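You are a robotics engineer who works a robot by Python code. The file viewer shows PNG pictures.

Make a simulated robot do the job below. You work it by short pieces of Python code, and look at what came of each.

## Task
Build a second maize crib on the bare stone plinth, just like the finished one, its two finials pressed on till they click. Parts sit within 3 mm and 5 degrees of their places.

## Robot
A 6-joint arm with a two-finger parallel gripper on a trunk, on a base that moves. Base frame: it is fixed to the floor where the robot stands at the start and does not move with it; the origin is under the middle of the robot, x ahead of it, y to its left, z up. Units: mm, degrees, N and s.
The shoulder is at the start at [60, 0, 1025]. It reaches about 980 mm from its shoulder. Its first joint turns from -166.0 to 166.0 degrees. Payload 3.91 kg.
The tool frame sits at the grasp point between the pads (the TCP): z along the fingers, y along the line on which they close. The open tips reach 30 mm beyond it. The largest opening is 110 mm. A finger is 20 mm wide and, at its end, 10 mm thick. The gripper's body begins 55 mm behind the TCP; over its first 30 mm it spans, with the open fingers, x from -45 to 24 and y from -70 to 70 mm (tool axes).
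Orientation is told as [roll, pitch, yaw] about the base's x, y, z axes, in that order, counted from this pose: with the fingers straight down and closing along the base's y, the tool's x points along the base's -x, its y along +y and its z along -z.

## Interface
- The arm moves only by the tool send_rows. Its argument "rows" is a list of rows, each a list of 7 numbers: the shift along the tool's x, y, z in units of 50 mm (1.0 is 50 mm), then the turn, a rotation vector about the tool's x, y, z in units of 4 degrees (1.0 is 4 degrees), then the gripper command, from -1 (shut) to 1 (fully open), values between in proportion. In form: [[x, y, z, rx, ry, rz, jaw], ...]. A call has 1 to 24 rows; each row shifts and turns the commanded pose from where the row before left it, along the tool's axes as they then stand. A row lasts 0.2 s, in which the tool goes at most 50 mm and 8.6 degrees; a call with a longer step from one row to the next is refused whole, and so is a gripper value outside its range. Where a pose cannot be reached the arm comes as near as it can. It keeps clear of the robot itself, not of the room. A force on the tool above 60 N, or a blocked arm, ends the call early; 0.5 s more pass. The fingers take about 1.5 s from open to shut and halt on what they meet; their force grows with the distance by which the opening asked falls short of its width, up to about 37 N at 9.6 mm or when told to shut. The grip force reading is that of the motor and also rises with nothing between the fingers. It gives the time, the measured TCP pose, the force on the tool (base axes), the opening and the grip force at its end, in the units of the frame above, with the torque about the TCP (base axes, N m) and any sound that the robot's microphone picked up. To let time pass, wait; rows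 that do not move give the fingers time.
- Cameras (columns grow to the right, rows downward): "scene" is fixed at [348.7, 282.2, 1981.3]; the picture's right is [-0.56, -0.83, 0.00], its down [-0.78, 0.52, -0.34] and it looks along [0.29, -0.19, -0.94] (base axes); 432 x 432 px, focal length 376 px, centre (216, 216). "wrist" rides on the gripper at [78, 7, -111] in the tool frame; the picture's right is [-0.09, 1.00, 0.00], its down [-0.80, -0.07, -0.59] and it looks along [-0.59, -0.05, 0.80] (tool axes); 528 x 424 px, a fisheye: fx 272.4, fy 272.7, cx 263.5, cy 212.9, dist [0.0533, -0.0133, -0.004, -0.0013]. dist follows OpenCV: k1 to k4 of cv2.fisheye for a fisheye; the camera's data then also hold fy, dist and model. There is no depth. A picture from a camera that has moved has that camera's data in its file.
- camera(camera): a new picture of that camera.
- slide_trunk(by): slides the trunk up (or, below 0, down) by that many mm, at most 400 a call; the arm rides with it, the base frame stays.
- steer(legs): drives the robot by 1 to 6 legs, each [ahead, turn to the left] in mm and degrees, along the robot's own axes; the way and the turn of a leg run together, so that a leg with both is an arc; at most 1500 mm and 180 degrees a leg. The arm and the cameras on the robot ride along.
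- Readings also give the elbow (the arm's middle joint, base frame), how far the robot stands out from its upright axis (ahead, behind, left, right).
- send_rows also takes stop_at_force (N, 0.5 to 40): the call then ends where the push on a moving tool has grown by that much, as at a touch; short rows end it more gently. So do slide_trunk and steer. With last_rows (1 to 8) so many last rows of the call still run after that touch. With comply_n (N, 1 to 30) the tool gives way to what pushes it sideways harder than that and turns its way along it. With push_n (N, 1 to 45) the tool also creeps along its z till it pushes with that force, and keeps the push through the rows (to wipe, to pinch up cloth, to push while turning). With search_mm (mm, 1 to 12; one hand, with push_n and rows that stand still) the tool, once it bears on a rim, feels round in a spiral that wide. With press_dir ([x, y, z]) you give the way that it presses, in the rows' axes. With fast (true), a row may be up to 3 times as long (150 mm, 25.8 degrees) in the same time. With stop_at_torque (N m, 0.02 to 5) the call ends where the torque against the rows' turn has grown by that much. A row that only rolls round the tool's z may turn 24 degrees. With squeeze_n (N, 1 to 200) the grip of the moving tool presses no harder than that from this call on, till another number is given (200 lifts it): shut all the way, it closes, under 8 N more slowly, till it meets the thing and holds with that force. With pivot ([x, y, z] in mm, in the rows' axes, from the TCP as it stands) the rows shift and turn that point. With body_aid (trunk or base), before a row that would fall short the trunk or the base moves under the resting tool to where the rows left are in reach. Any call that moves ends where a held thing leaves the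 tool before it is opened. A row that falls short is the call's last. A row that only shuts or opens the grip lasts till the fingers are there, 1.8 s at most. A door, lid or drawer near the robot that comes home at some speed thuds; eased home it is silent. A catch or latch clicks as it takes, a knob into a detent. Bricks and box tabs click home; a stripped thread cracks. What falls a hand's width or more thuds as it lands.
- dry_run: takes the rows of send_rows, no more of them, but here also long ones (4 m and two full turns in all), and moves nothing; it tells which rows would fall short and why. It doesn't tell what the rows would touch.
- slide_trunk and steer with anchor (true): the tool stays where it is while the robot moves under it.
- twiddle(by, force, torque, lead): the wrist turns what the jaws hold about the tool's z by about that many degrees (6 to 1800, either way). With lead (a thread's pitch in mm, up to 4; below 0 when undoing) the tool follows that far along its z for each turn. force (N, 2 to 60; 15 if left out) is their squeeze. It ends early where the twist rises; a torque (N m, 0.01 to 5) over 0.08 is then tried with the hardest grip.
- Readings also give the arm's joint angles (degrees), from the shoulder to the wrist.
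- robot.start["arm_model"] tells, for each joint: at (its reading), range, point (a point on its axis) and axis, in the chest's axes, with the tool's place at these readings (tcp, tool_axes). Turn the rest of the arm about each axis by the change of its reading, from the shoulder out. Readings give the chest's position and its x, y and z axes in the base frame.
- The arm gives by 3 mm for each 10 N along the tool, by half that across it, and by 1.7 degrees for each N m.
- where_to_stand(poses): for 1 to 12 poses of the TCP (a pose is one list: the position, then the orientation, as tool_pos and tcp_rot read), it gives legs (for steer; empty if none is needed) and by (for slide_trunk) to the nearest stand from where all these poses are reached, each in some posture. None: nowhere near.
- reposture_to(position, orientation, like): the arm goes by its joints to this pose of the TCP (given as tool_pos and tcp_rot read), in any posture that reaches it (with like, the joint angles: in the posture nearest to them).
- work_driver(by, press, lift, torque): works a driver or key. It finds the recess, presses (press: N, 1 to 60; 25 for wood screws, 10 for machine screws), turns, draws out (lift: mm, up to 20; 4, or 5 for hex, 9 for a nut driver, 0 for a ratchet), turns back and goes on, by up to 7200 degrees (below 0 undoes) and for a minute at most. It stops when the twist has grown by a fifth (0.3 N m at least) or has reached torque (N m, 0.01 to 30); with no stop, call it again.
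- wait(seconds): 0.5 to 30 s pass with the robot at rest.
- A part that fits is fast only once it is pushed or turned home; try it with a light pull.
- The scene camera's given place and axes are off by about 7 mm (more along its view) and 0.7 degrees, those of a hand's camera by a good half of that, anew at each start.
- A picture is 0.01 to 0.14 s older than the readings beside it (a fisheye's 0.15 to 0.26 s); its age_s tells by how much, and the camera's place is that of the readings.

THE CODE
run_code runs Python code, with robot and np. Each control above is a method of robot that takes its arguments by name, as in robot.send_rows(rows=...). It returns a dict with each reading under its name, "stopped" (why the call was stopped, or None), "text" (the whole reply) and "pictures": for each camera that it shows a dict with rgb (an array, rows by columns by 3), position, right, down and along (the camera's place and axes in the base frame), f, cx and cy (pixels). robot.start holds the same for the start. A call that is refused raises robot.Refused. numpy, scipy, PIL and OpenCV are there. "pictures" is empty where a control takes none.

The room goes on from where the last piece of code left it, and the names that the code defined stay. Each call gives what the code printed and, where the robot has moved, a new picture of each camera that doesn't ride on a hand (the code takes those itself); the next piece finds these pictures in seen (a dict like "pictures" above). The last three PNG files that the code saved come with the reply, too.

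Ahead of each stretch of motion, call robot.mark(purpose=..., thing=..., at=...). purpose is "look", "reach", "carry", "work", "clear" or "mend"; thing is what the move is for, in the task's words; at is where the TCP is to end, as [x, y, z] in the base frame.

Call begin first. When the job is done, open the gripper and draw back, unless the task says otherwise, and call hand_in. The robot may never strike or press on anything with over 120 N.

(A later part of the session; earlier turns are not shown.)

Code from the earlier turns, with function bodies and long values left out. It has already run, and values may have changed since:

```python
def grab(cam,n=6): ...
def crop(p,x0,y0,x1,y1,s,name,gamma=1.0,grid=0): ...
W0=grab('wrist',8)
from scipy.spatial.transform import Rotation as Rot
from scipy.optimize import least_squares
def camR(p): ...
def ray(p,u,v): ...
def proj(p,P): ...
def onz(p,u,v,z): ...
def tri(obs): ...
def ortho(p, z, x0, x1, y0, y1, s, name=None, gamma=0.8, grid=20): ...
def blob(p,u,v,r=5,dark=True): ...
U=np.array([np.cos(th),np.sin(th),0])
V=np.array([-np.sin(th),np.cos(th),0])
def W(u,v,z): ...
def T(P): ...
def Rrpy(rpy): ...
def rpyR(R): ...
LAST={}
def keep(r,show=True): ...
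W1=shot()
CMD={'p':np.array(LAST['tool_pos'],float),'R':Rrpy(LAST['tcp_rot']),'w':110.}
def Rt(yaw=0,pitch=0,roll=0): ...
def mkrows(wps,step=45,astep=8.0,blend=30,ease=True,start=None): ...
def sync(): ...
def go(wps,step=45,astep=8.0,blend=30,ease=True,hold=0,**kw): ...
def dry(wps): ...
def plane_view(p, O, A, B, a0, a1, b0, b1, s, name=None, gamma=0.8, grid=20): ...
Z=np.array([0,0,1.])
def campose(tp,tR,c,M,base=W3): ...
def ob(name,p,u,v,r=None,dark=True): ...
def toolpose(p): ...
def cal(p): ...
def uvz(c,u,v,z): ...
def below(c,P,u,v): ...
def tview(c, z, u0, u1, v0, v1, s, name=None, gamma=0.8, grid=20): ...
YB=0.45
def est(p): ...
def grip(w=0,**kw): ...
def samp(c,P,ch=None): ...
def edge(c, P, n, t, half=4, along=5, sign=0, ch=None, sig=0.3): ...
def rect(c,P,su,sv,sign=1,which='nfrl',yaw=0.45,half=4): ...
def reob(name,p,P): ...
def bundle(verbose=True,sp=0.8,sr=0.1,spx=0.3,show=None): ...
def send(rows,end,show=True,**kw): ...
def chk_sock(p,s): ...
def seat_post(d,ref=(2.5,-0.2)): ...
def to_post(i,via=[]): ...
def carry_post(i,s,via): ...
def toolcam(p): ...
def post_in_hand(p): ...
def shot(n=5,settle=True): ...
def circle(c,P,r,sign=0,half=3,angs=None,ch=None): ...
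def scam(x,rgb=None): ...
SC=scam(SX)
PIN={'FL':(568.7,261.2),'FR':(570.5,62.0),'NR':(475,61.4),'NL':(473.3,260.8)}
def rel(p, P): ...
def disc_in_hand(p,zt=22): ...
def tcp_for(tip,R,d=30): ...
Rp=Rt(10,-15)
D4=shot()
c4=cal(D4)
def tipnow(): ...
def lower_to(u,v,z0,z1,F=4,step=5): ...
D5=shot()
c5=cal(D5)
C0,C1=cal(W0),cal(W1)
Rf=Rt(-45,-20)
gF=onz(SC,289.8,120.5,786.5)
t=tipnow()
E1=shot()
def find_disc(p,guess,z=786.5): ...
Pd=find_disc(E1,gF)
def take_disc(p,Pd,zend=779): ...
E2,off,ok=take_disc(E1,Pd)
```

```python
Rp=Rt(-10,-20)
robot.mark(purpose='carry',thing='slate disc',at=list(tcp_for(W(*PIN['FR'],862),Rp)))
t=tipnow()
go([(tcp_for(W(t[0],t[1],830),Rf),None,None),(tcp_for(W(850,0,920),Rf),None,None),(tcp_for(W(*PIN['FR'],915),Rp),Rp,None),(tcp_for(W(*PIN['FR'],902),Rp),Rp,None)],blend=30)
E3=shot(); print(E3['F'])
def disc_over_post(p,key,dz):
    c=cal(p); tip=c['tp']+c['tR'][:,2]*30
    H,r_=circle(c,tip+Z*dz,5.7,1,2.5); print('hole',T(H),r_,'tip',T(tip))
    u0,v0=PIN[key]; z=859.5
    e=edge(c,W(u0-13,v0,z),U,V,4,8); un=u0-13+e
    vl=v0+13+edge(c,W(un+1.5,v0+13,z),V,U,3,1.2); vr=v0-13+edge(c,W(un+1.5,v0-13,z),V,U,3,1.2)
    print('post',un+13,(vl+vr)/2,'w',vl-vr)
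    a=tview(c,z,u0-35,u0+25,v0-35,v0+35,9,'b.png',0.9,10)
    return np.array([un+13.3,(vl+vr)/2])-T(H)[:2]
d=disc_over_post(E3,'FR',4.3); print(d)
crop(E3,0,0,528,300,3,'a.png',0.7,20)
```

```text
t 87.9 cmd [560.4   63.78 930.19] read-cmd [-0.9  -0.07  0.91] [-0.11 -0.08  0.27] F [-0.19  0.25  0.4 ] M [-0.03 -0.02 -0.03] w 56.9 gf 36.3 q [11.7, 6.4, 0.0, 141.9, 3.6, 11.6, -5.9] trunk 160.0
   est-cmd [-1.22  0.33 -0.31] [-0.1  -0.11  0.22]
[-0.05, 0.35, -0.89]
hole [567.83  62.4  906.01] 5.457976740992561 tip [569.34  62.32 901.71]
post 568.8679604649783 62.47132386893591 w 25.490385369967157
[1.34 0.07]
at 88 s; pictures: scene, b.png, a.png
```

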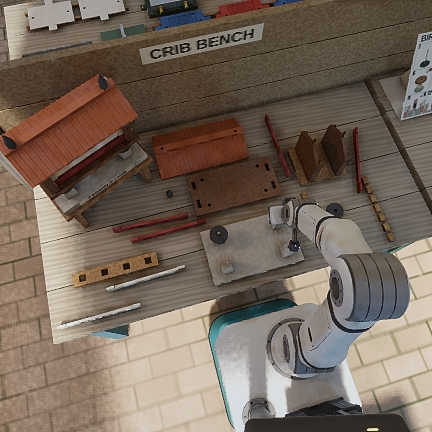

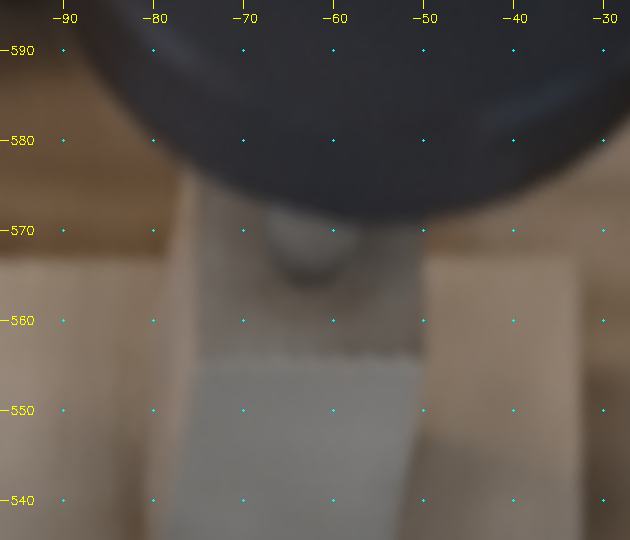

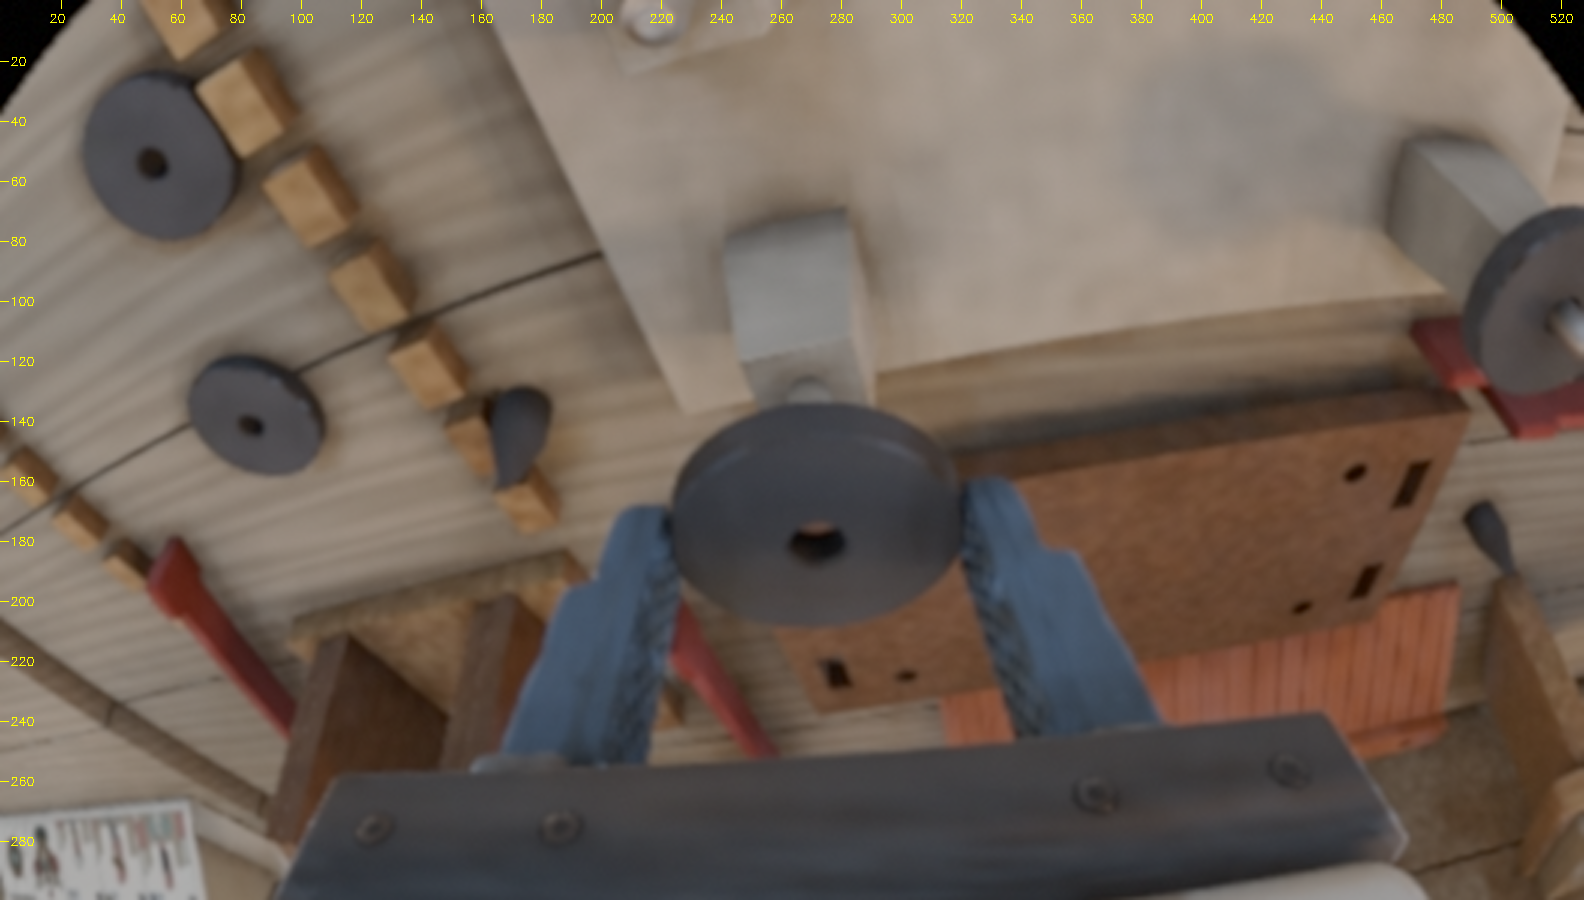

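```python
t=tipnow()
lower_to(t[0]+1.1,t[1]+0.1,890,856)
E4=shot()
crop(E4,150,60,400,260,4,'b.png',0.7,10)
t=tipnow()
if t[2]<865.5:
    robot.mark(purpose='clear',thing='slate disc',at=list(tcp_for(W(t[0],t[1],905),Rp)))
    grip(70,show=False)
    Rv=Rt(-30,0); g3=W(568.5,-153,0)
    robot.mark(purpose='reach',thing='third slate disc',at=list(tcp_for(g3+Z*780,Rv)))
    go([(tcp_for(W(t[0],t[1],908),Rp),None,None),(tcp_for(W(568,-120,880),Rv),Rv,82),(tcp_for(g3+Z*825,Rv),None,None)],blend=25)
    F1=shot(); Pd=find_disc(F1,g3)
    crop(F1,0,0,528,300,3,'a.png',0.7,20)
```

```text
t 91.0 cmd [561.5   63.88 890.2 ] read-cmd [-1.2   0.93  0.  ] [-0.05 -0.3   0.3 ] F [0.04 0.54 1.4 ] M [-0.02 -0.04 -0.02] w 56.9 gf 37.0 q [11.7, 12.8, 0.0, 143.4, 11.6, 3.7, -13.7] trunk 160.0
    ["stopped in row 7: the force on the tool changed by as much as was asked; the commanded pose now lies on the row's line, as far along as the tool got"]
tip [571.6   62.1  862.01]
   est-cmd [-0.59  0.34  1.16] [-0.04 -0.21  0.22]
t 94.7 cmd [ 568.5 -153.   855. ] read-cmd [1.47 0.67 0.3 ] [ 0.05  0.09 -0.2 ] F [-0.12  0.38 -0.9 ] M [-0.04  0.01  0.01] w 81.6 gf 0.1 q [37.3, 31.7, 0.0, 114.2, -0.1, 34.2, -7.6] trunk 160.0
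   est-cmd [0.64 0.16 0.24] [ 0.01  0.1  -0.15]
disc [ 569.78 -152.98  786.5 ] 5.796133306801974 in cmd [ 569.14 -153.14  786.26]
at 95 s; pictures: scene, b.png, a.png
```

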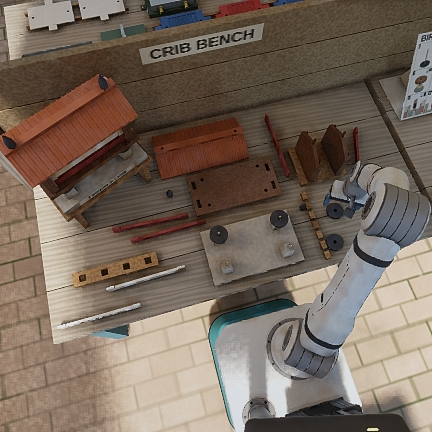

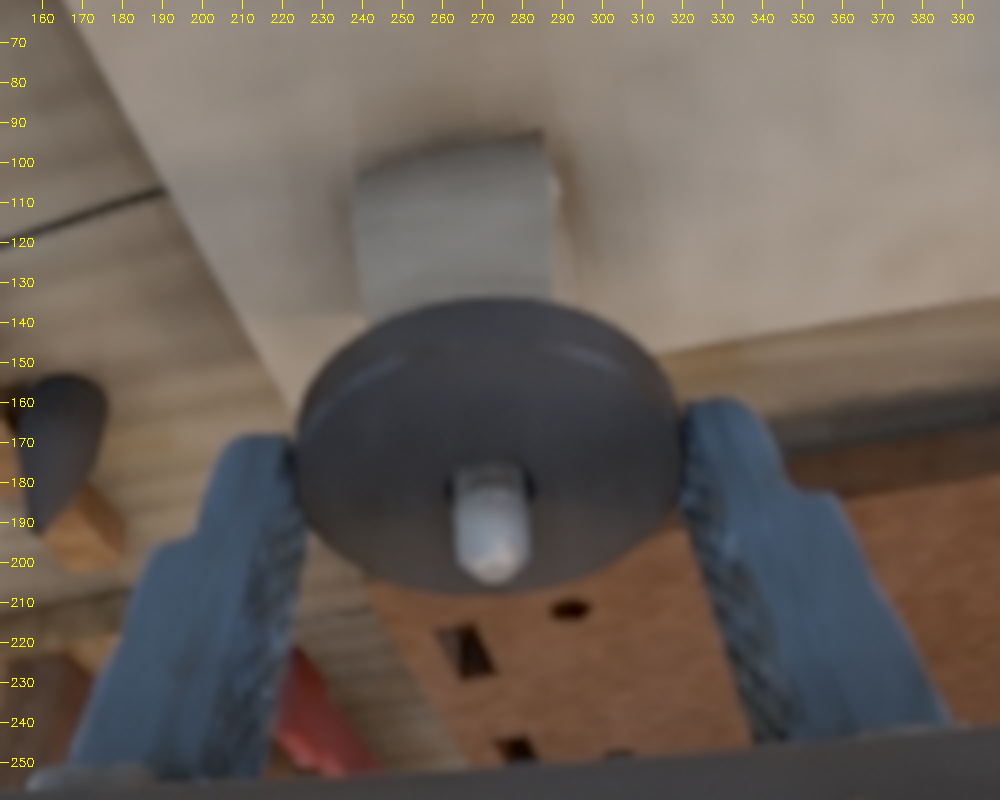

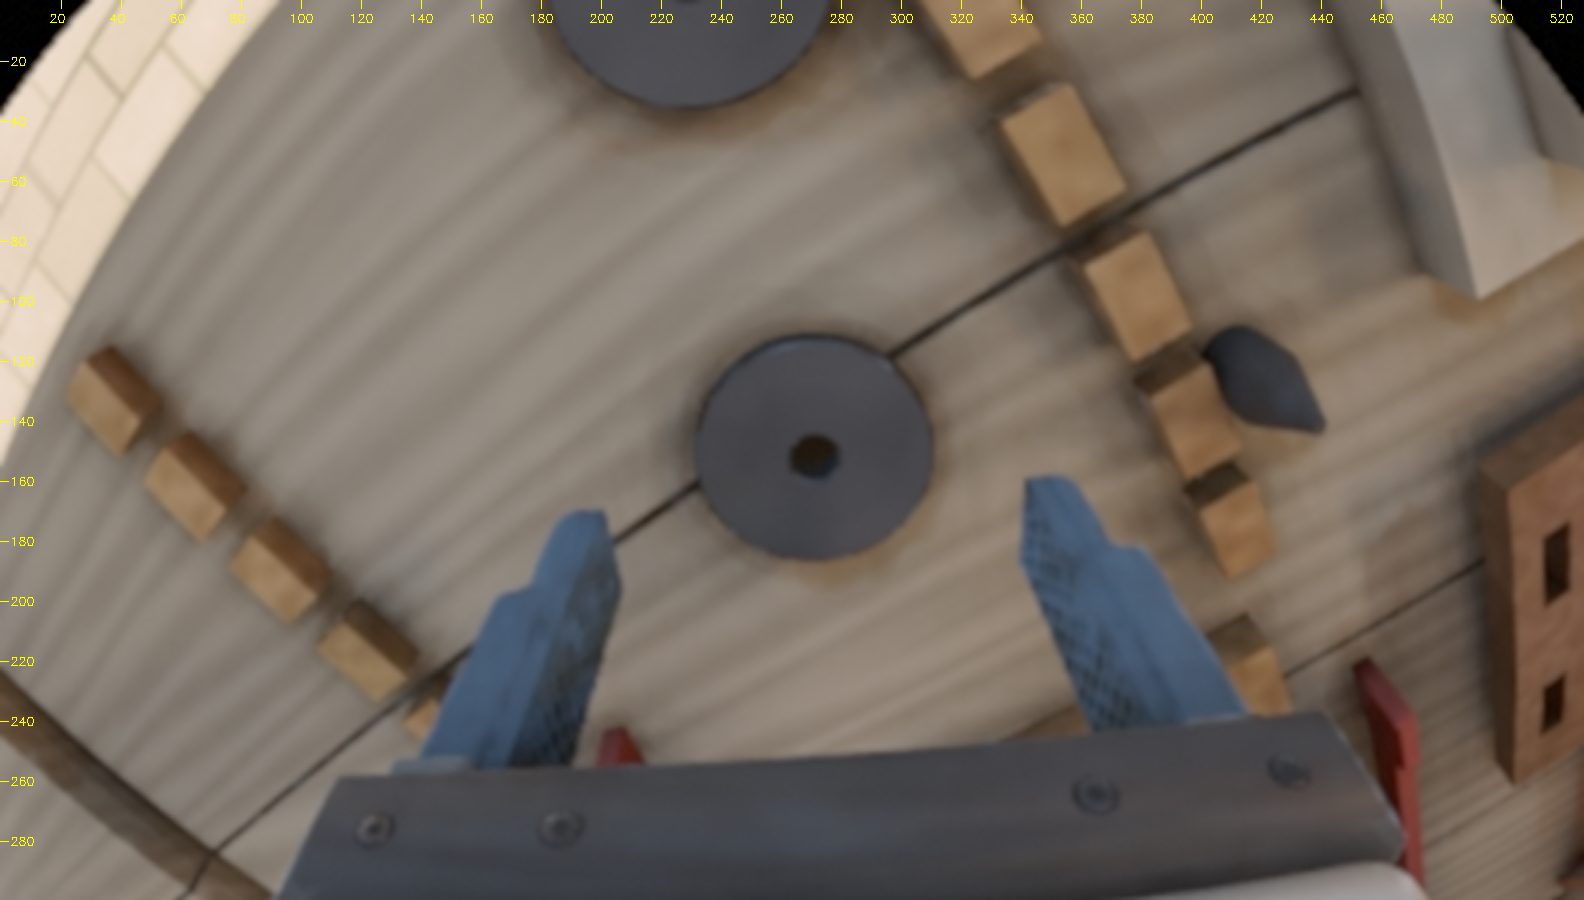

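```python
F2,off,ok=take_disc(F1,Pd,776); print(ok)
if ok:
    Rp=Rt(0,0); t=tipnow()
    robot.mark(purpose='carry',thing='slate disc',at=list(tcp_for(W(*PIN['NL'],860),Rp)))
    go([(tcp_for(W(t[0],t[1],850),Rv),None,None),(tcp_for(W(530,-20,922),Rt(-20)),Rt(-20),None),(tcp_for(W(490,180,925),Rp),Rp,None),(tcp_for(W(*PIN['NL'],922),Rp),Rp,None)],blend=30)
    F3=shot(); d=disc_over_post(F3,'NL',7.5); print(d)
    crop(F3,0,0,528,300,3,'a.png',0.7,20)
```

```text
t 97.9 cmd [ 569.14 -153.14  809.8 ] read-cmd [0.01 1.71 0.  ] [ 0.14  0.04 -0.2 ] F [0.54 0.91 1.4 ] M [ 0.05 -0.04  0.02] w 81.6 gf 0.1 q [37.3, 36.9, 0.0, 114.4, 0.0, 28.7, -7.7] trunk 160.0
    ["stopped in row 5: the force on the tool changed by as much as was asked; the commanded pose now lies on the row's line, as far along as the tool got"]
   est-cmd [0.09 0.36 0.97] [ 0.07 -0.   -0.16]
disc [ 570.55 -154.03  786.5 ] 6.3813508829737025 in cmd [ 570.46 -154.38  785.53]
tip [ 569.24 -152.75  780.77] disc-tip [ 1.31 -1.28  5.73]
t 99.5 cmd [ 569.14 -153.14  809.8 ] read-cmd [-0.09  1.36  0.1 ] [ 0.09 -0.05 -0.2 ] F [0.25 0.19 0.5 ] M [-0.04  0.01  0.01] w 56.5 gf 37.3 q [37.3, 37.0, 0.0, 114.4, -0.1, 28.7, -7.6] trunk 160.0
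    ['mean force: [-0.02, 0.12, 0.82]']
True
t 102.6 cmd [473.3 260.8 952. ] read-cmd [-0.94  1.19 -0.2 ] [-0.2  0.  -0.1] F [-0.28  0.22 -1.3 ] M [-0.01 -0.03 -0.01] w 56.5 gf 37.3 q [-23.3, 1.6, 0.0, 140.0, -0.1, 38.5, 23.0] trunk 160.0
   est-cmd [-0.21  0.47 -0.15] [-0.16 -0.06 -0.11]
hole [472.04 261.33 929.35] 6.882955156377032 tip [473.12 261.19 921.85]
post 471.6429550852009 262.1968079694055 w 27.300530253553262
[-0.1   0.87]
at 103 s; pictures: scene, b.png, a.png
```

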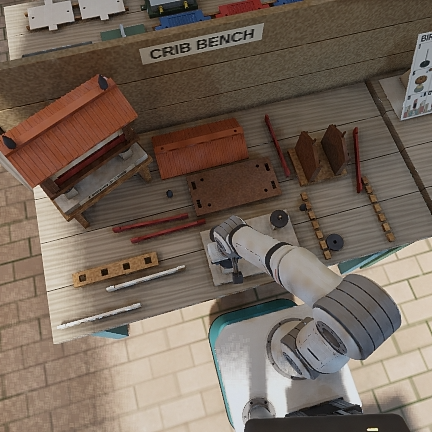

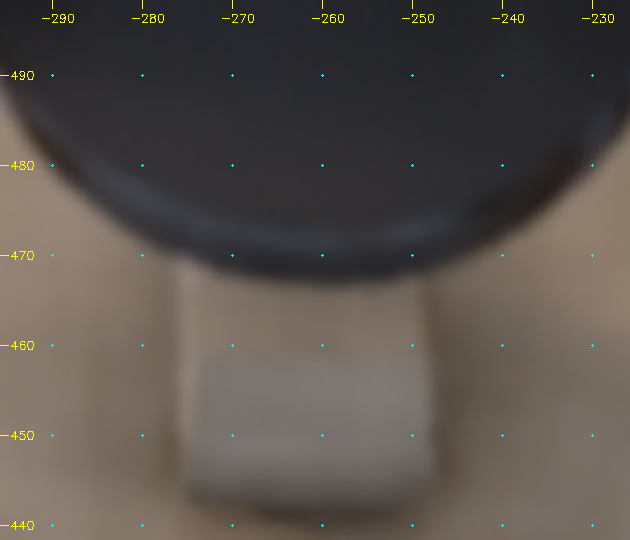

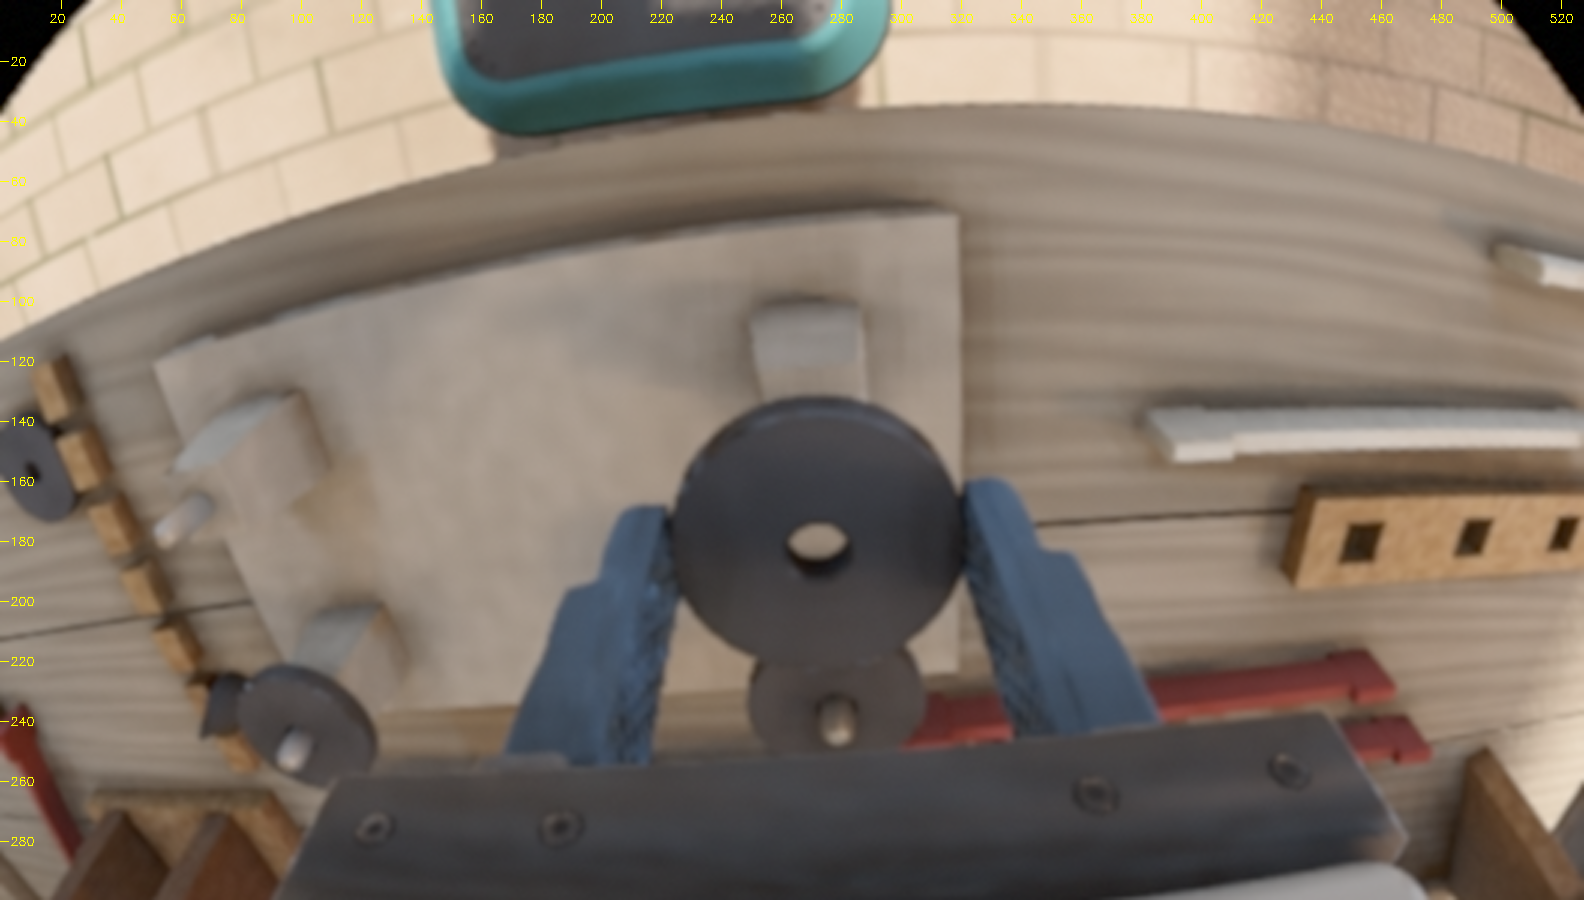

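```python
c=cal(F3); tip=c['tp']+c['tR'][:,2]*30
H,r_=circle(c,tip+Z*7.5,28.7,0,2,np.r_[np.arange(-70,-25,8),np.arange(30,71,8),np.arange(-130,-105,8),np.arange(110,131,8)]); print(T(H),r_,uvz(c,272.3,182.9,tip[2]+7.5))
hu=uvz(c,272.3,182.9,tip[2]+7.5)
t=tipnow()
lower_to(t[0]+472.1-hu[0],t[1]+261.5-hu[1],887,853)
F4=shot()
crop(F4,150,60,400,260,4,'b.png',0.7,10)
t=tipnow()
if t[2]<863:
    robot.mark(purpose='clear',thing='slate disc',at=list(tcp_for(W(t[0],t[1],905),Rp)))
    grip(68,show=False)
    Rv=Rt(-89.5,0); g4=W(465.5,-112,0)
    robot.mark(purpose='reach',thing='fourth slate disc',at=list(tcp_for(g4+Z*780,Rv)))
    go([(tcp_for(W(t[0],t[1],908),Rp),None,None),(tcp_for(W(485,130,912),Rt(-30)),Rt(-30),None),(tcp_for(W(470,-70,900),Rv),Rv,80),(tcp_for(g4+Z*830,Rv),None,None)],blend=25)
    G1=shot(); Pd=find_disc(G1,g4)
    crop(G1,0,0,528,300,3,'a.png',0.7,20)
```

```text
[472.87 261.05 929.35] 28.570879278062662 [472.7  261.2  929.35]
t 106.1 cmd [472.7 261.1 888.6] read-cmd [0.52 1.48 0.  ] [-0.2  0.  -0.1] F [0.23 0.92 1.2 ] M [0.03 0.01 0.03] w 56.5 gf 37.0 q [-23.5, 10.9, 0.0, 143.2, -0.1, 26.0, 23.1] trunk 160.0
    ["stopped in row 7: the force on the tool changed by as much as was asked; the commanded pose now lies on the row's line, as far along as the tool got"]
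tip [472.7 261.1 858.6]
   est-cmd [0.46 0.23 0.77] [-0.15 -0.01 -0.18]
t 111.1 cmd [ 465.5 -112.   860. ] read-cmd [0.19 0.03 1.4 ] [-0.2 -0.  -0. ] F [ 0.19 -0.25  0.7 ] M [0.03 0.02 0.01] w 79.2 gf 0.1 q [42.1, 21.4, 0.0, 133.0, -0.2, 25.5, 47.1] trunk 160.0
   est-cmd [ 0.16 -1.06  1.4 ] [-0.22 -0.02 -0.04]
disc [ 464.76 -113.24  786.5 ] 6.16693589621135 in cmd [ 464.6  -112.18  785.1 ]
at 112 s; pictures: scene, b.png, a.png
```

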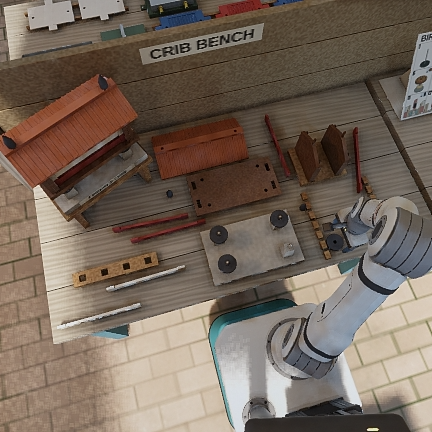

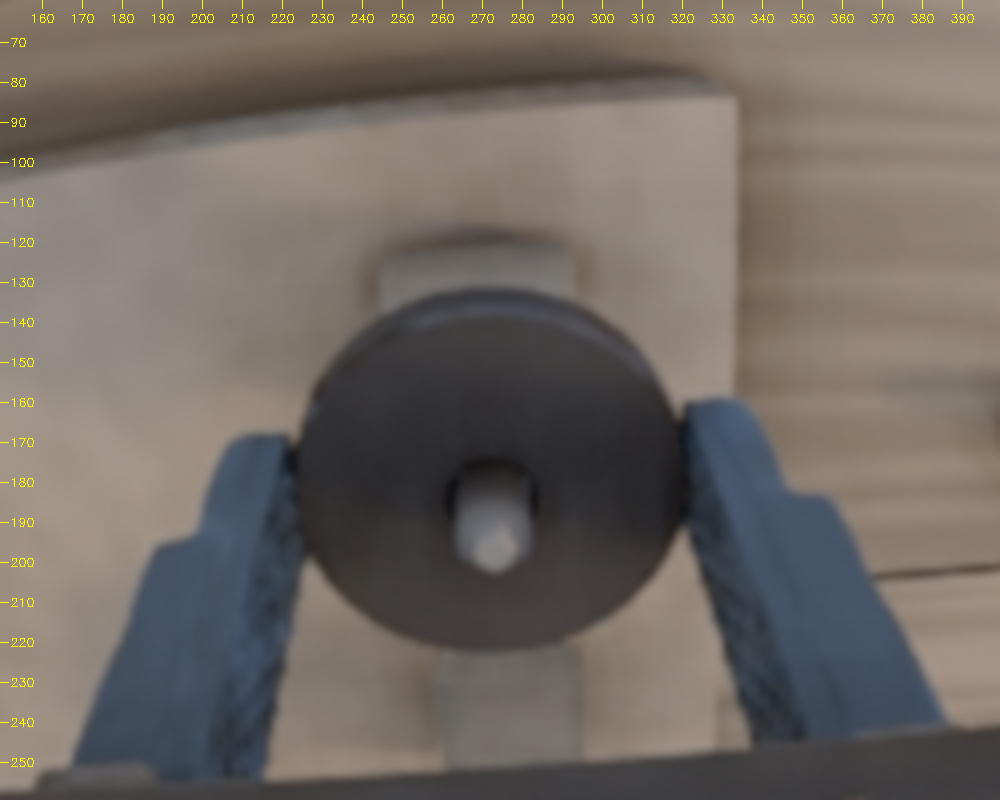

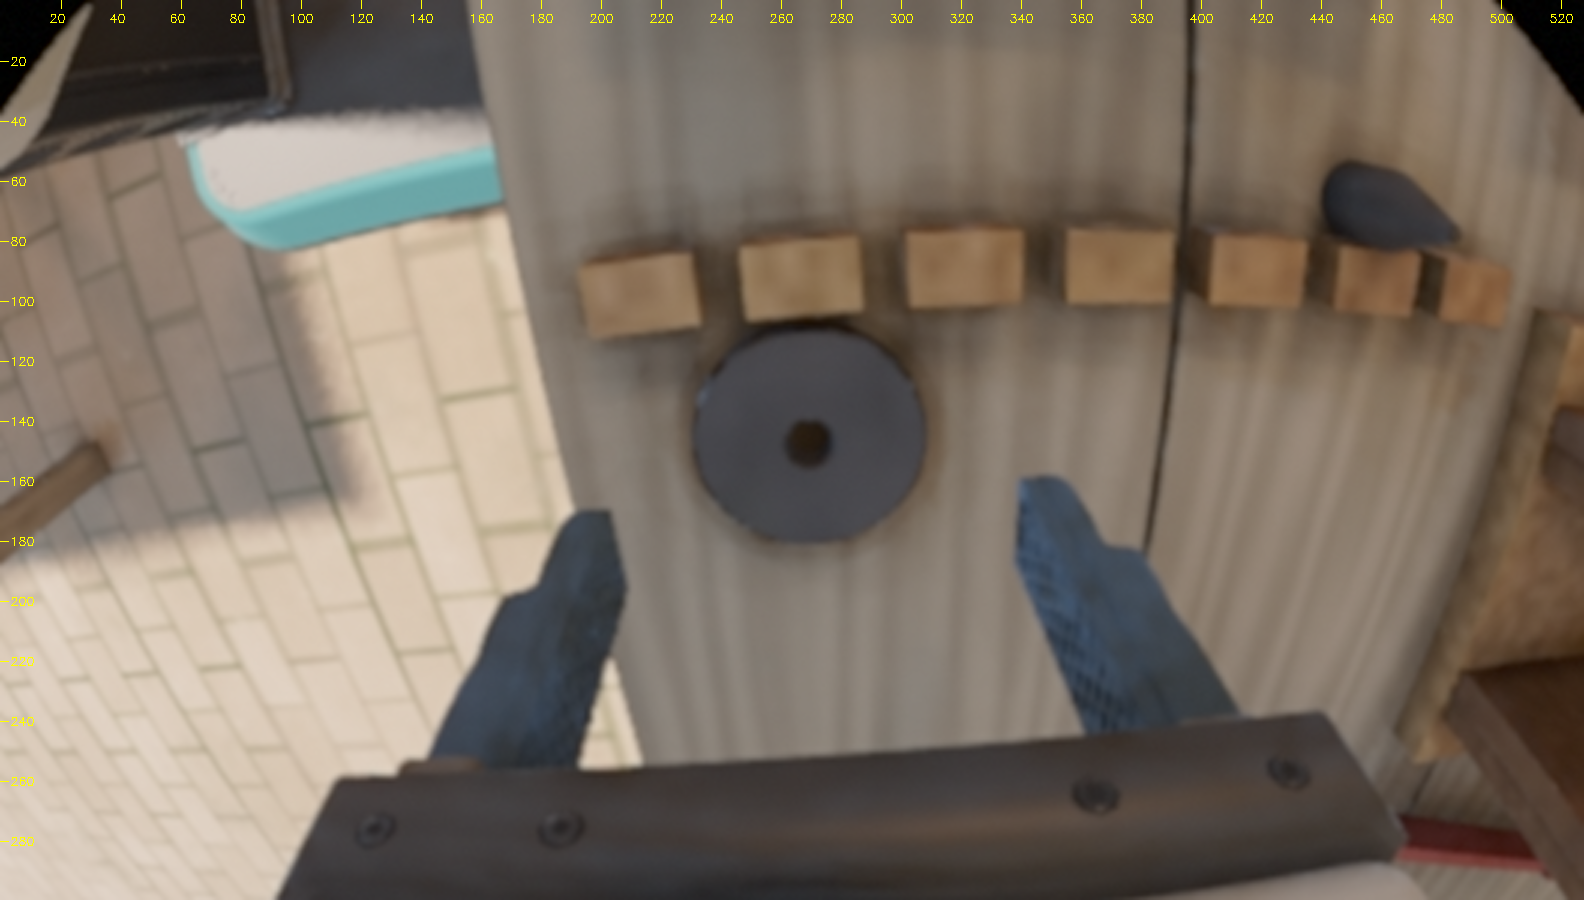

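```python
G2,off,ok=take_disc(G1,Pd,776); print(ok)
if ok:
    Rp=Rv; t=tipnow()
    robot.mark(purpose='carry',thing='slate disc',at=list(tcp_for(W(*PIN['NR'],860),Rp)))
    go([(tcp_for(W(t[0],t[1]-2,850),Rv),None,None),(tcp_for(W(470,-20,915),Rv),None,None),(tcp_for(W(*PIN['NR'],918),Rp),Rp,None)],blend=30)
    G3=shot()
    c=cal(G3); tip=c['tp']+c['tR'][:,2]*30; print('tip',T(tip))
    tview(c,859.5,445,505,30,100,9,'b.png',0.9,10)
    crop(G3,0,0,528,300,3,'a.png',0.7,20)
    H,r_=circle(c,tip+Z*7.5,28.7,0,2,np.r_[np.arange(-70,-25,8),np.arange(30,71,8),np.arange(-130,-105,8),np.arange(110,131,8)]-90); print(T(H),r_)
```

```text
t 114.3 cmd [ 464.6  -112.18  809.7 ] read-cmd [-1.52  1.46  0.  ] [-0.2 -0.   0. ] F [ 0.18 -1.2   1.3 ] M [ 0.01  0.   -0.04] w 79.2 gf 0.1 q [42.1, 28.9, 0.0, 133.6, -0.4, 17.4, 47.3] trunk 160.0
    ["stopped in row 5: the force on the tool changed by as much as was asked; the commanded pose now lies on the row's line, as far along as the tool got"]
   est-cmd [-1.42  0.03  0.53] [-0.19 -0.01 -0.  ]
disc [ 464.1  -112.43  786.5 ] 5.907115302723498 in cmd [ 465.52 -112.45  785.97]
tip [ 463.19 -112.26  780.23] disc-tip [ 0.91 -0.17  6.27]
t 116.0 cmd [ 464.6  -112.18  809.7 ] read-cmd [-1.21  1.46  0.1 ] [-0.2 -0.   0. ] F [ 0.16 -0.16  0.7 ] M [-0.01  0.01 -0.01] w 56.2 gf 37.1 q [42.1, 28.9, 0.0, 133.5, -0.4, 17.4, 47.4] trunk 160.0
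    ['mean force: [0.04, -0.19, 0.77]']
True
t 118.1 cmd [475.   61.4 948. ] read-cmd [-0.45  1.94  1.  ] [-0.3 -0.  -0. ] F [ 0.29  1.04 -1.  ] M [0.   0.   0.02] w 56.2 gf 37.6 q [14.9, 0.6, 0.0, 142.0, -0.3, 37.4, 74.4] trunk 160.0
   est-cmd [0.11 0.52 0.64] [-0.2   0.05 -0.08]
tip [475.09  61.82 918.64]
[475.08  62.82 926.14] 28.75612536241855
at 119 s; pictures: scene, b.png, a.png
```

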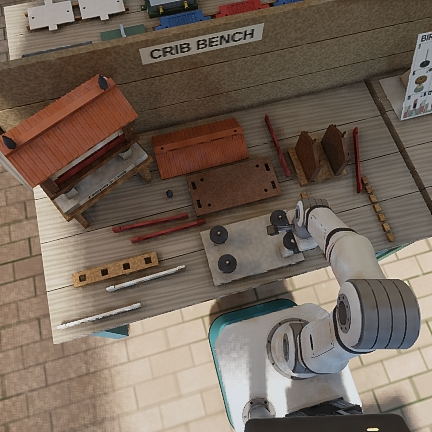

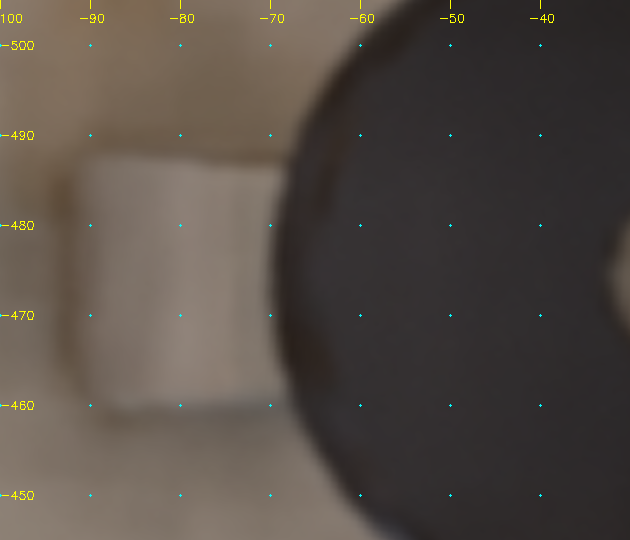

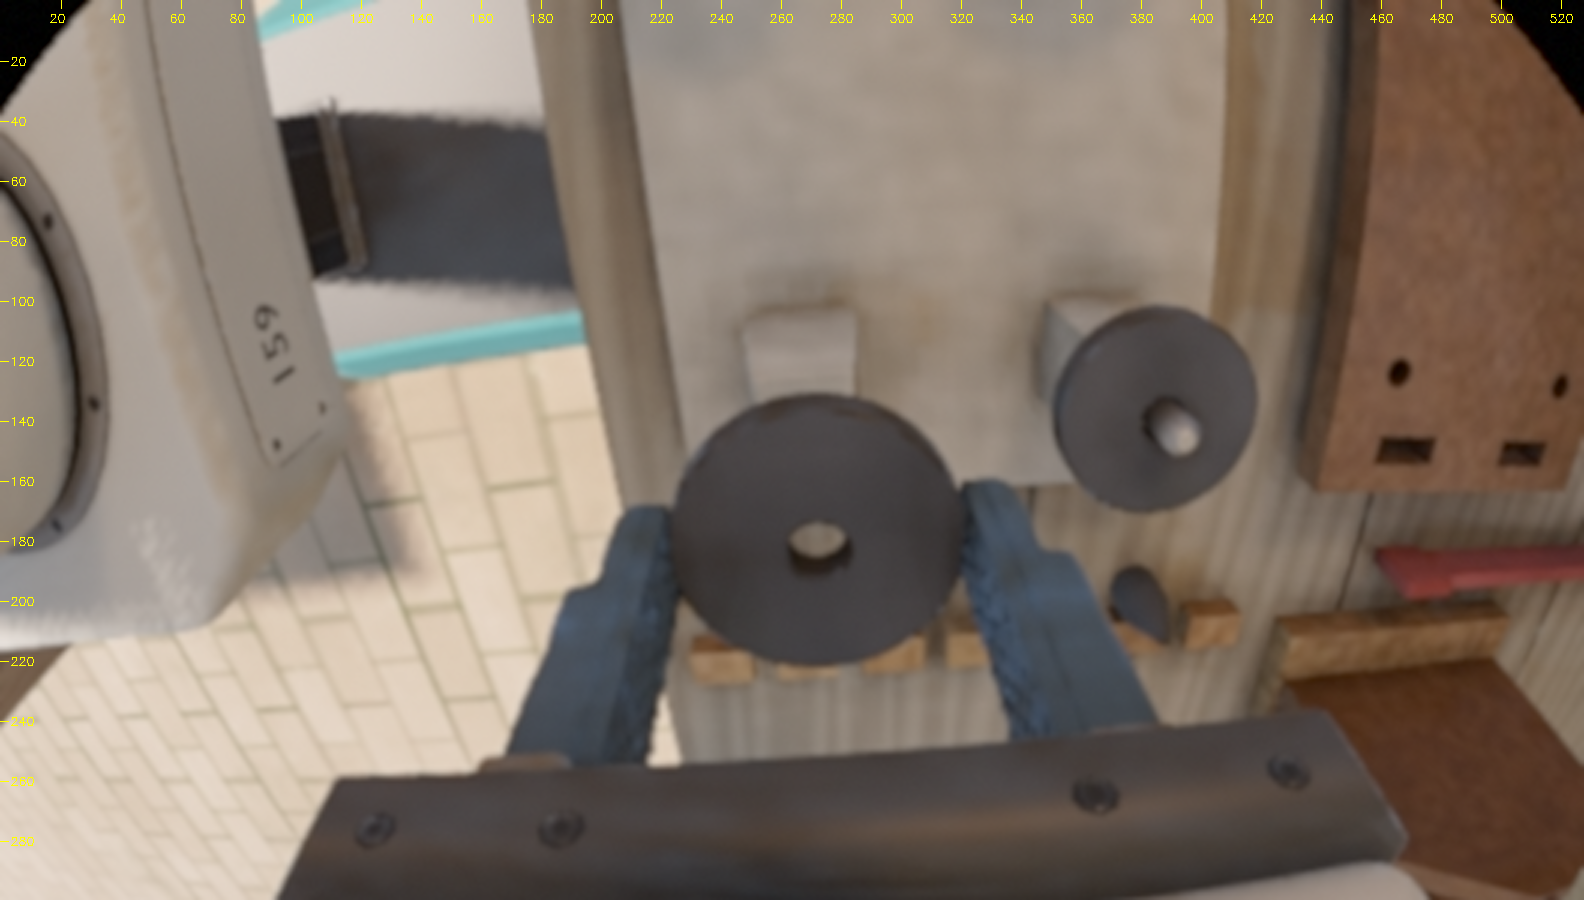

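```python
t=tipnow()
lower_to(t[0]-1.1,t[1]-1.3,887,853)
G4=shot(8)
crop(G4,0,0,528,300,3,'a.png',0.7,20)
crop(G4,400,60,528,230,7,'b.png',0.55,10)
```

```text
t 121.4 cmd [473.9  60.1 889.2] read-cmd [0.12 0.02 0.  ] [-0.2 -0.   0. ] F [0.54 0.28 1.4 ] M [ 0.04 -0.04  0.02] w 56.2 gf 36.8 q [15.4, 9.7, 0.0, 145.2, -0.3, 25.1, 74.0] trunk 160.0
    ["stopped in row 7: the force on the tool changed by as much as was asked; the commanded pose now lies on the row's line, as far along as the tool got"]
tip [473.9  60.1 859.2]
   est-cmd [ 0.52 -0.47 -0.28] [-0.25  0.03 -0.03]
at 122 s; pictures: scene, a.png, b.png
```

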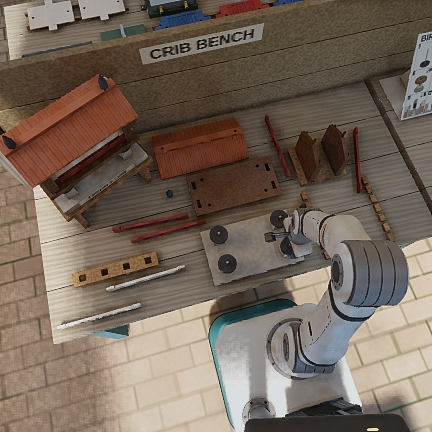

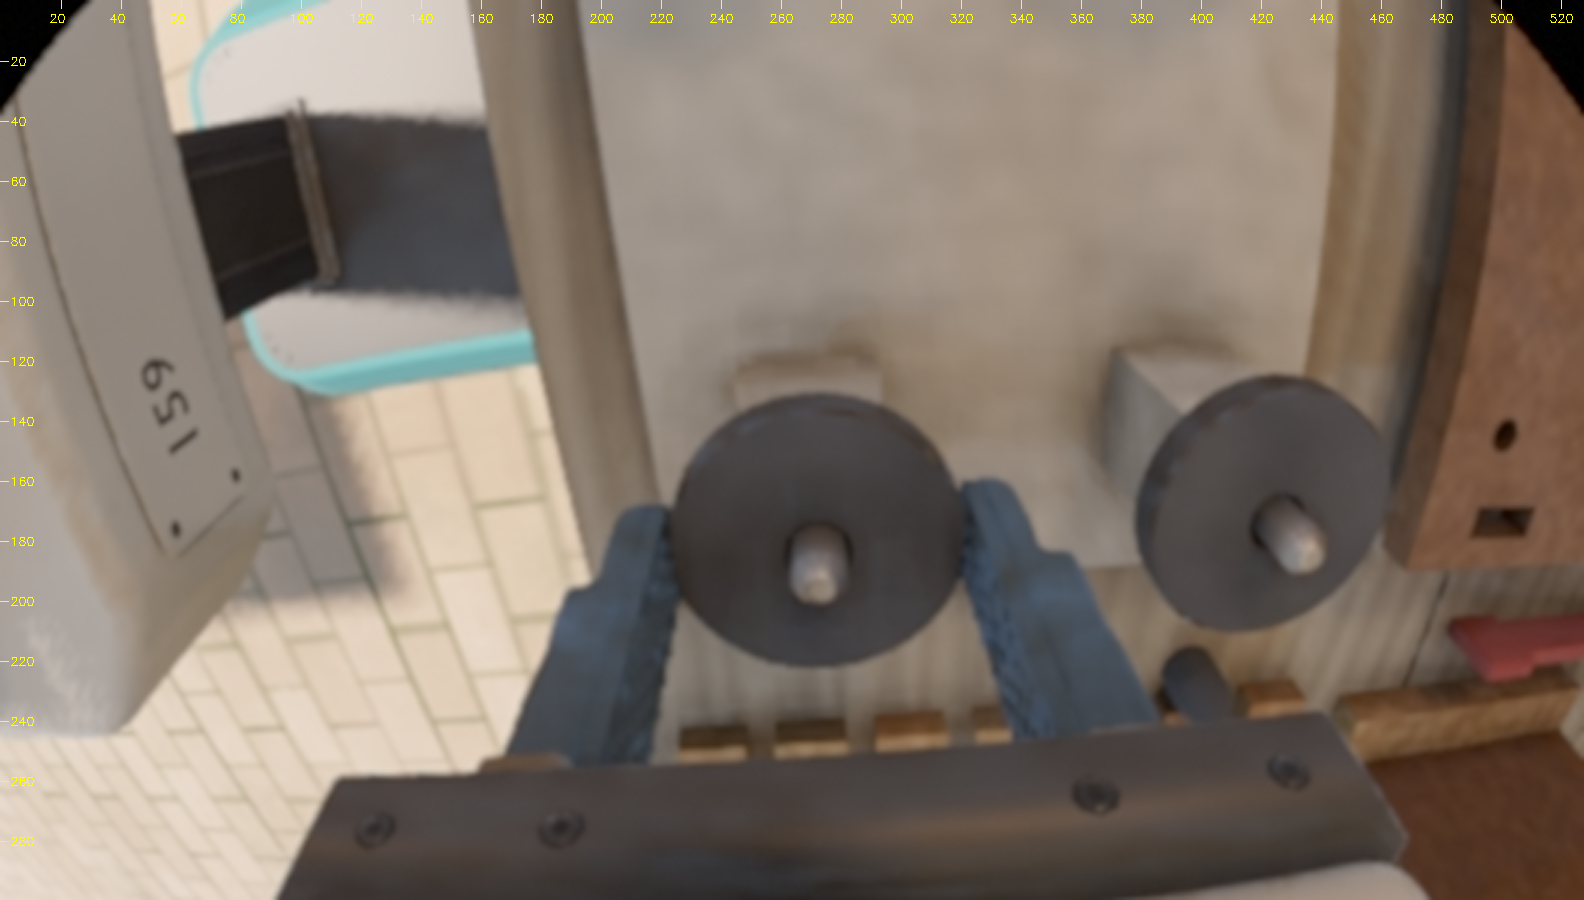

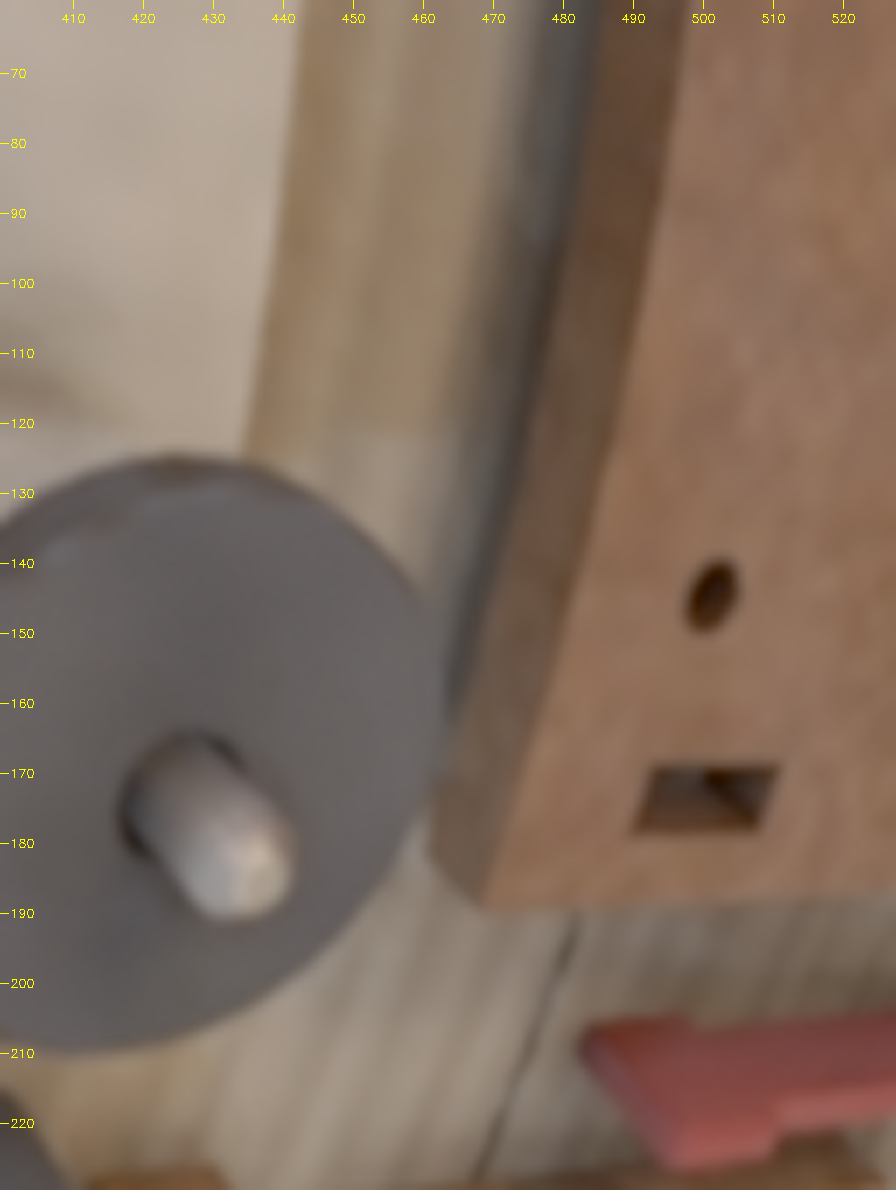

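```python
cG3,cG4,cE3,cF1=cal(G3),cal(G4),cal(E3),cal(F1); c4,c5=cal(D4),cal(D5)
o=[(cG3,*blob(G3,466,124,7)),(cG4,*blob(G4,501,145,7)),(c4,*blob(D4,95,195.5,6)),(c5,*blob(D5,82.5,219,6))]
P,e=tri(o); print('hole NR',T(P),e); hNR=P
o=[(cE3,*blob(E3,451.5,157.5,6)),(c5,*blob(D5,254,226,7)),(cal(W1),*blob(W1,262,176.5,5))]
P,e=tri(o); print('hole NL',T(P),e); hNL=P
o=[(cG3,439,163.5),(cG4,468.3,189.7),(c4,56,180.3),(c5,41,202.5),(cF1,501,163)]
P,e=tri(o); print('corner top',T(P),e)
o=[(cG3,433.5,157.5),(cG4,460.5,181.5),(c4,60,173),(c5,46,194),(cF1,492,154)]
P,e=tri(o); print('corner bot',T(P),e)
for nm,c,vs in (('G3',cG3,(60,120)),('G4',cG4,(60,120)),('D4',c4,(60,120)),('D5',c5,(60,120,200)),('E3',cE3,(160,220))):
    for v in vs:
        u=667.5
        zt=803+edge(c,W(u,v,803),Z,V,4,10,0,ch=[1,0,0]); zb=787+edge(c,W(u,v,787),Z,V,5,10,0,ch=[1,0,-1]); print(nm,v,round(zt,1),round(zb,1))
# plank line behind the floor's right end
for z in (776,779,782): print(z,uvz(cG4,481.5,192,z)[0],uvz(cG3,453,175,z)[0],uvz(cF1,470,198,z)[0],uvz(c5,30,213,z)[0])
```

```text
hole NR [696.64  57.11 805.6 ] [[1.1, 0.1], [0.8, -0.4], [-0.4, -0.6], [-0.4, -1.1]]
hole NL [691.4  258.02 808.67] [[0.5, -0.1], [-1.0, -0.5], [0.3, 0.2]]
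corner top [670.21   7.71 805.49] [[0.9, -0.6], [0.9, -1.0], [-0.7, -0.6], [-0.9, -0.5], [-0.5, 0.4]]
corner bot [669.21   8.71 792.49] [[0.5, -0.4], [1.5, -0.4], [-0.0, -1.1], [-1.0, -0.8], [0.1, 0.8]]
G3 60 805.4 789.7
G3 120 805.0 789.3
G4 60 806.0 790.3
G4 120 805.8 790.1
D4 60 806.4 791.1
D4 120 806.3 790.9
D5 60 806.5 791.1
D5 120 806.4 791.2
D5 200 800.9 789.5
E3 160 806.1 790.6
E3 220 805.8 790.2
776 722.1357079803045 720.5597510053075 720.7437644517034 732.1895394424913
779 718.8434235541106 717.9852604564988 717.3191244142375 728.1560784532577
782 715.5511391279166 715.4107699076902 713.8944843767715 724.1226174640242
at 122 s; pictures: none, as the robot has not moved
```

```python
AM=robot.start['arm_model']; AQ=np.array(AM['at']); APt=np.array(AM['point']); AAx=np.array(AM['axis']); ARng=np.array(AM['range'])
def fk(q,chest=None):
    R=np.eye(3);t=np.zeros(3);pts=[]
    for i in range(7):
        pts.append(R@APt[i]+t)
        if i==2: continue
        a=AAx[i]/np.linalg.norm(AAx[i]); Ri=Rot.from_rotvec(a*np.radians(q[i]-AQ[i])).as_matrix()
        t=t+R@(APt[i]-Ri@APt[i]); R=R@Ri
    p=R@np.array(AM['tcp'])+t; Rr=R@np.array(AM['tool_axes']).T
    cp,cR=chest or (np.array(LAST['chest position']),np.array(LAST['chest axes']).T)
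    return cR@p+cp,cR@Rr,[cR@x+cp for x in pts]
def ik(p,R,q0,chest=None):
    ii=[0,1,3,4,5,6]
    def f(x):
        q=np.zeros(7);q[ii]=x; a,b,_=fk(q,chest); return np.r_[a-p,np.degrees(Rot.from_matrix(b@R.T).as_rotvec())*4,(x-np.array(q0)[ii])*0.002]
    s=least_squares(f,np.array(q0,float)[ii]); q=np.zeros(7);q[ii]=s.x; return q,np.linalg.norm(s.fun[:6])
a,b,pts_=fk(LAST['joint angles']); print(T(a),T(LAST['tool_pos']),'shoulder',T(pts_[1]))
def Rs(th,az=YB):
    a=np.radians(az);Ua=U*np.cos(a)+V*np.sin(a);Va=np.cross(Z,Ua);t=np.radians(th)
    z=Ua*np.cos(t)-Z*np.sin(t); return np.array([Va,np.cross(z,Va),z]).T
def tcpA(A,R,w): return np.asarray(A,float)-R[:,2]*30+R[:,1]*w/2
cR=np.array(LAST['chest axes']).T
for back in (230,250,270):
    ch=(np.array(LAST['chest position'])-cR[:,0]*back,cR); print(back,'shoulder',T(ch[0]+cR[:,0]*60))
    for nm,p,R in (('pre',tcpA(W(645,152,815),Rs(30),110),Rs(30)),('in',tcpA(W(673,152,788),Rs(30),110),Rs(30)),('up',tcpA(W(760,152,875),Rs(60),16),Rs(60)),('hover',W(456,152,910),Rs(0)),('place',W(456,152,876),Rs(0)),('out',W(405,152,876),Rs(0))):
        q,e=ik(p,R,[0,30,0,110,0,-30,90],ch); print('  ',nm,q.round(0),round(e,2))
```

```text
[474.51  60.56 888.83] [474.02  60.12 889.2 ] shoulder [ 190.33  142.02 1024.99]
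230 shoulder [ -39.67  144.05 1024.82]
   pre [ -1.  43.   0. 109.   0. -32.  90.] 0.0
   in [ -1.  49.   0. 102.   0. -31.  90.] 0.0
   up [-1. 54.  0. 65. -0. 31. 90.] 0.0
   hover [ -2.  45.   0. 144.   1. -99.  90.] 0.0
   place [  -2.   51.    0.  141.    1. -103.   90.] 0.0
   out [  -2.   53.    0.  149.    1. -112.   90.] 0.0
250 shoulder [ -59.67  144.23 1024.82]
   pre [ -1.  45.   0. 105.   0. -30.  90.] 0.0
   in [ -1.  51.   0.  98.   0. -29.  90.] 0.0
   up [-1. 58.  0. 57. -0. 35. 90.] 0.0
   hover [ -2.  45.   0. 141.   1. -96.  90.] 0.0
   place [  -2.   51.    0.  138.    1. -100.   90.] 0.0
   out [  -2.   52.    0.  146.    1. -108.   90.] 0.0
270 shoulder [ -79.67  144.4  1024.82]
   pre [ -1.  47.   0. 101.   0. -27.  90.] 0.0
   in [ -1.  52.   0.  94.   0. -26.  90.] 0.0
   up [-1. 62.  0. 49. -0. 39. 90.] 0.0
   hover [ -2.  45.   0. 138.   1. -93.  90.] 0.0
   place [ -2.  51.   0. 135.   1. -96.  90.] 0.0
   out [  -2.   52.    0.  143.    1. -105.   90.] 0.0
at 122 s; pictures: none, as the robot has not moved
```

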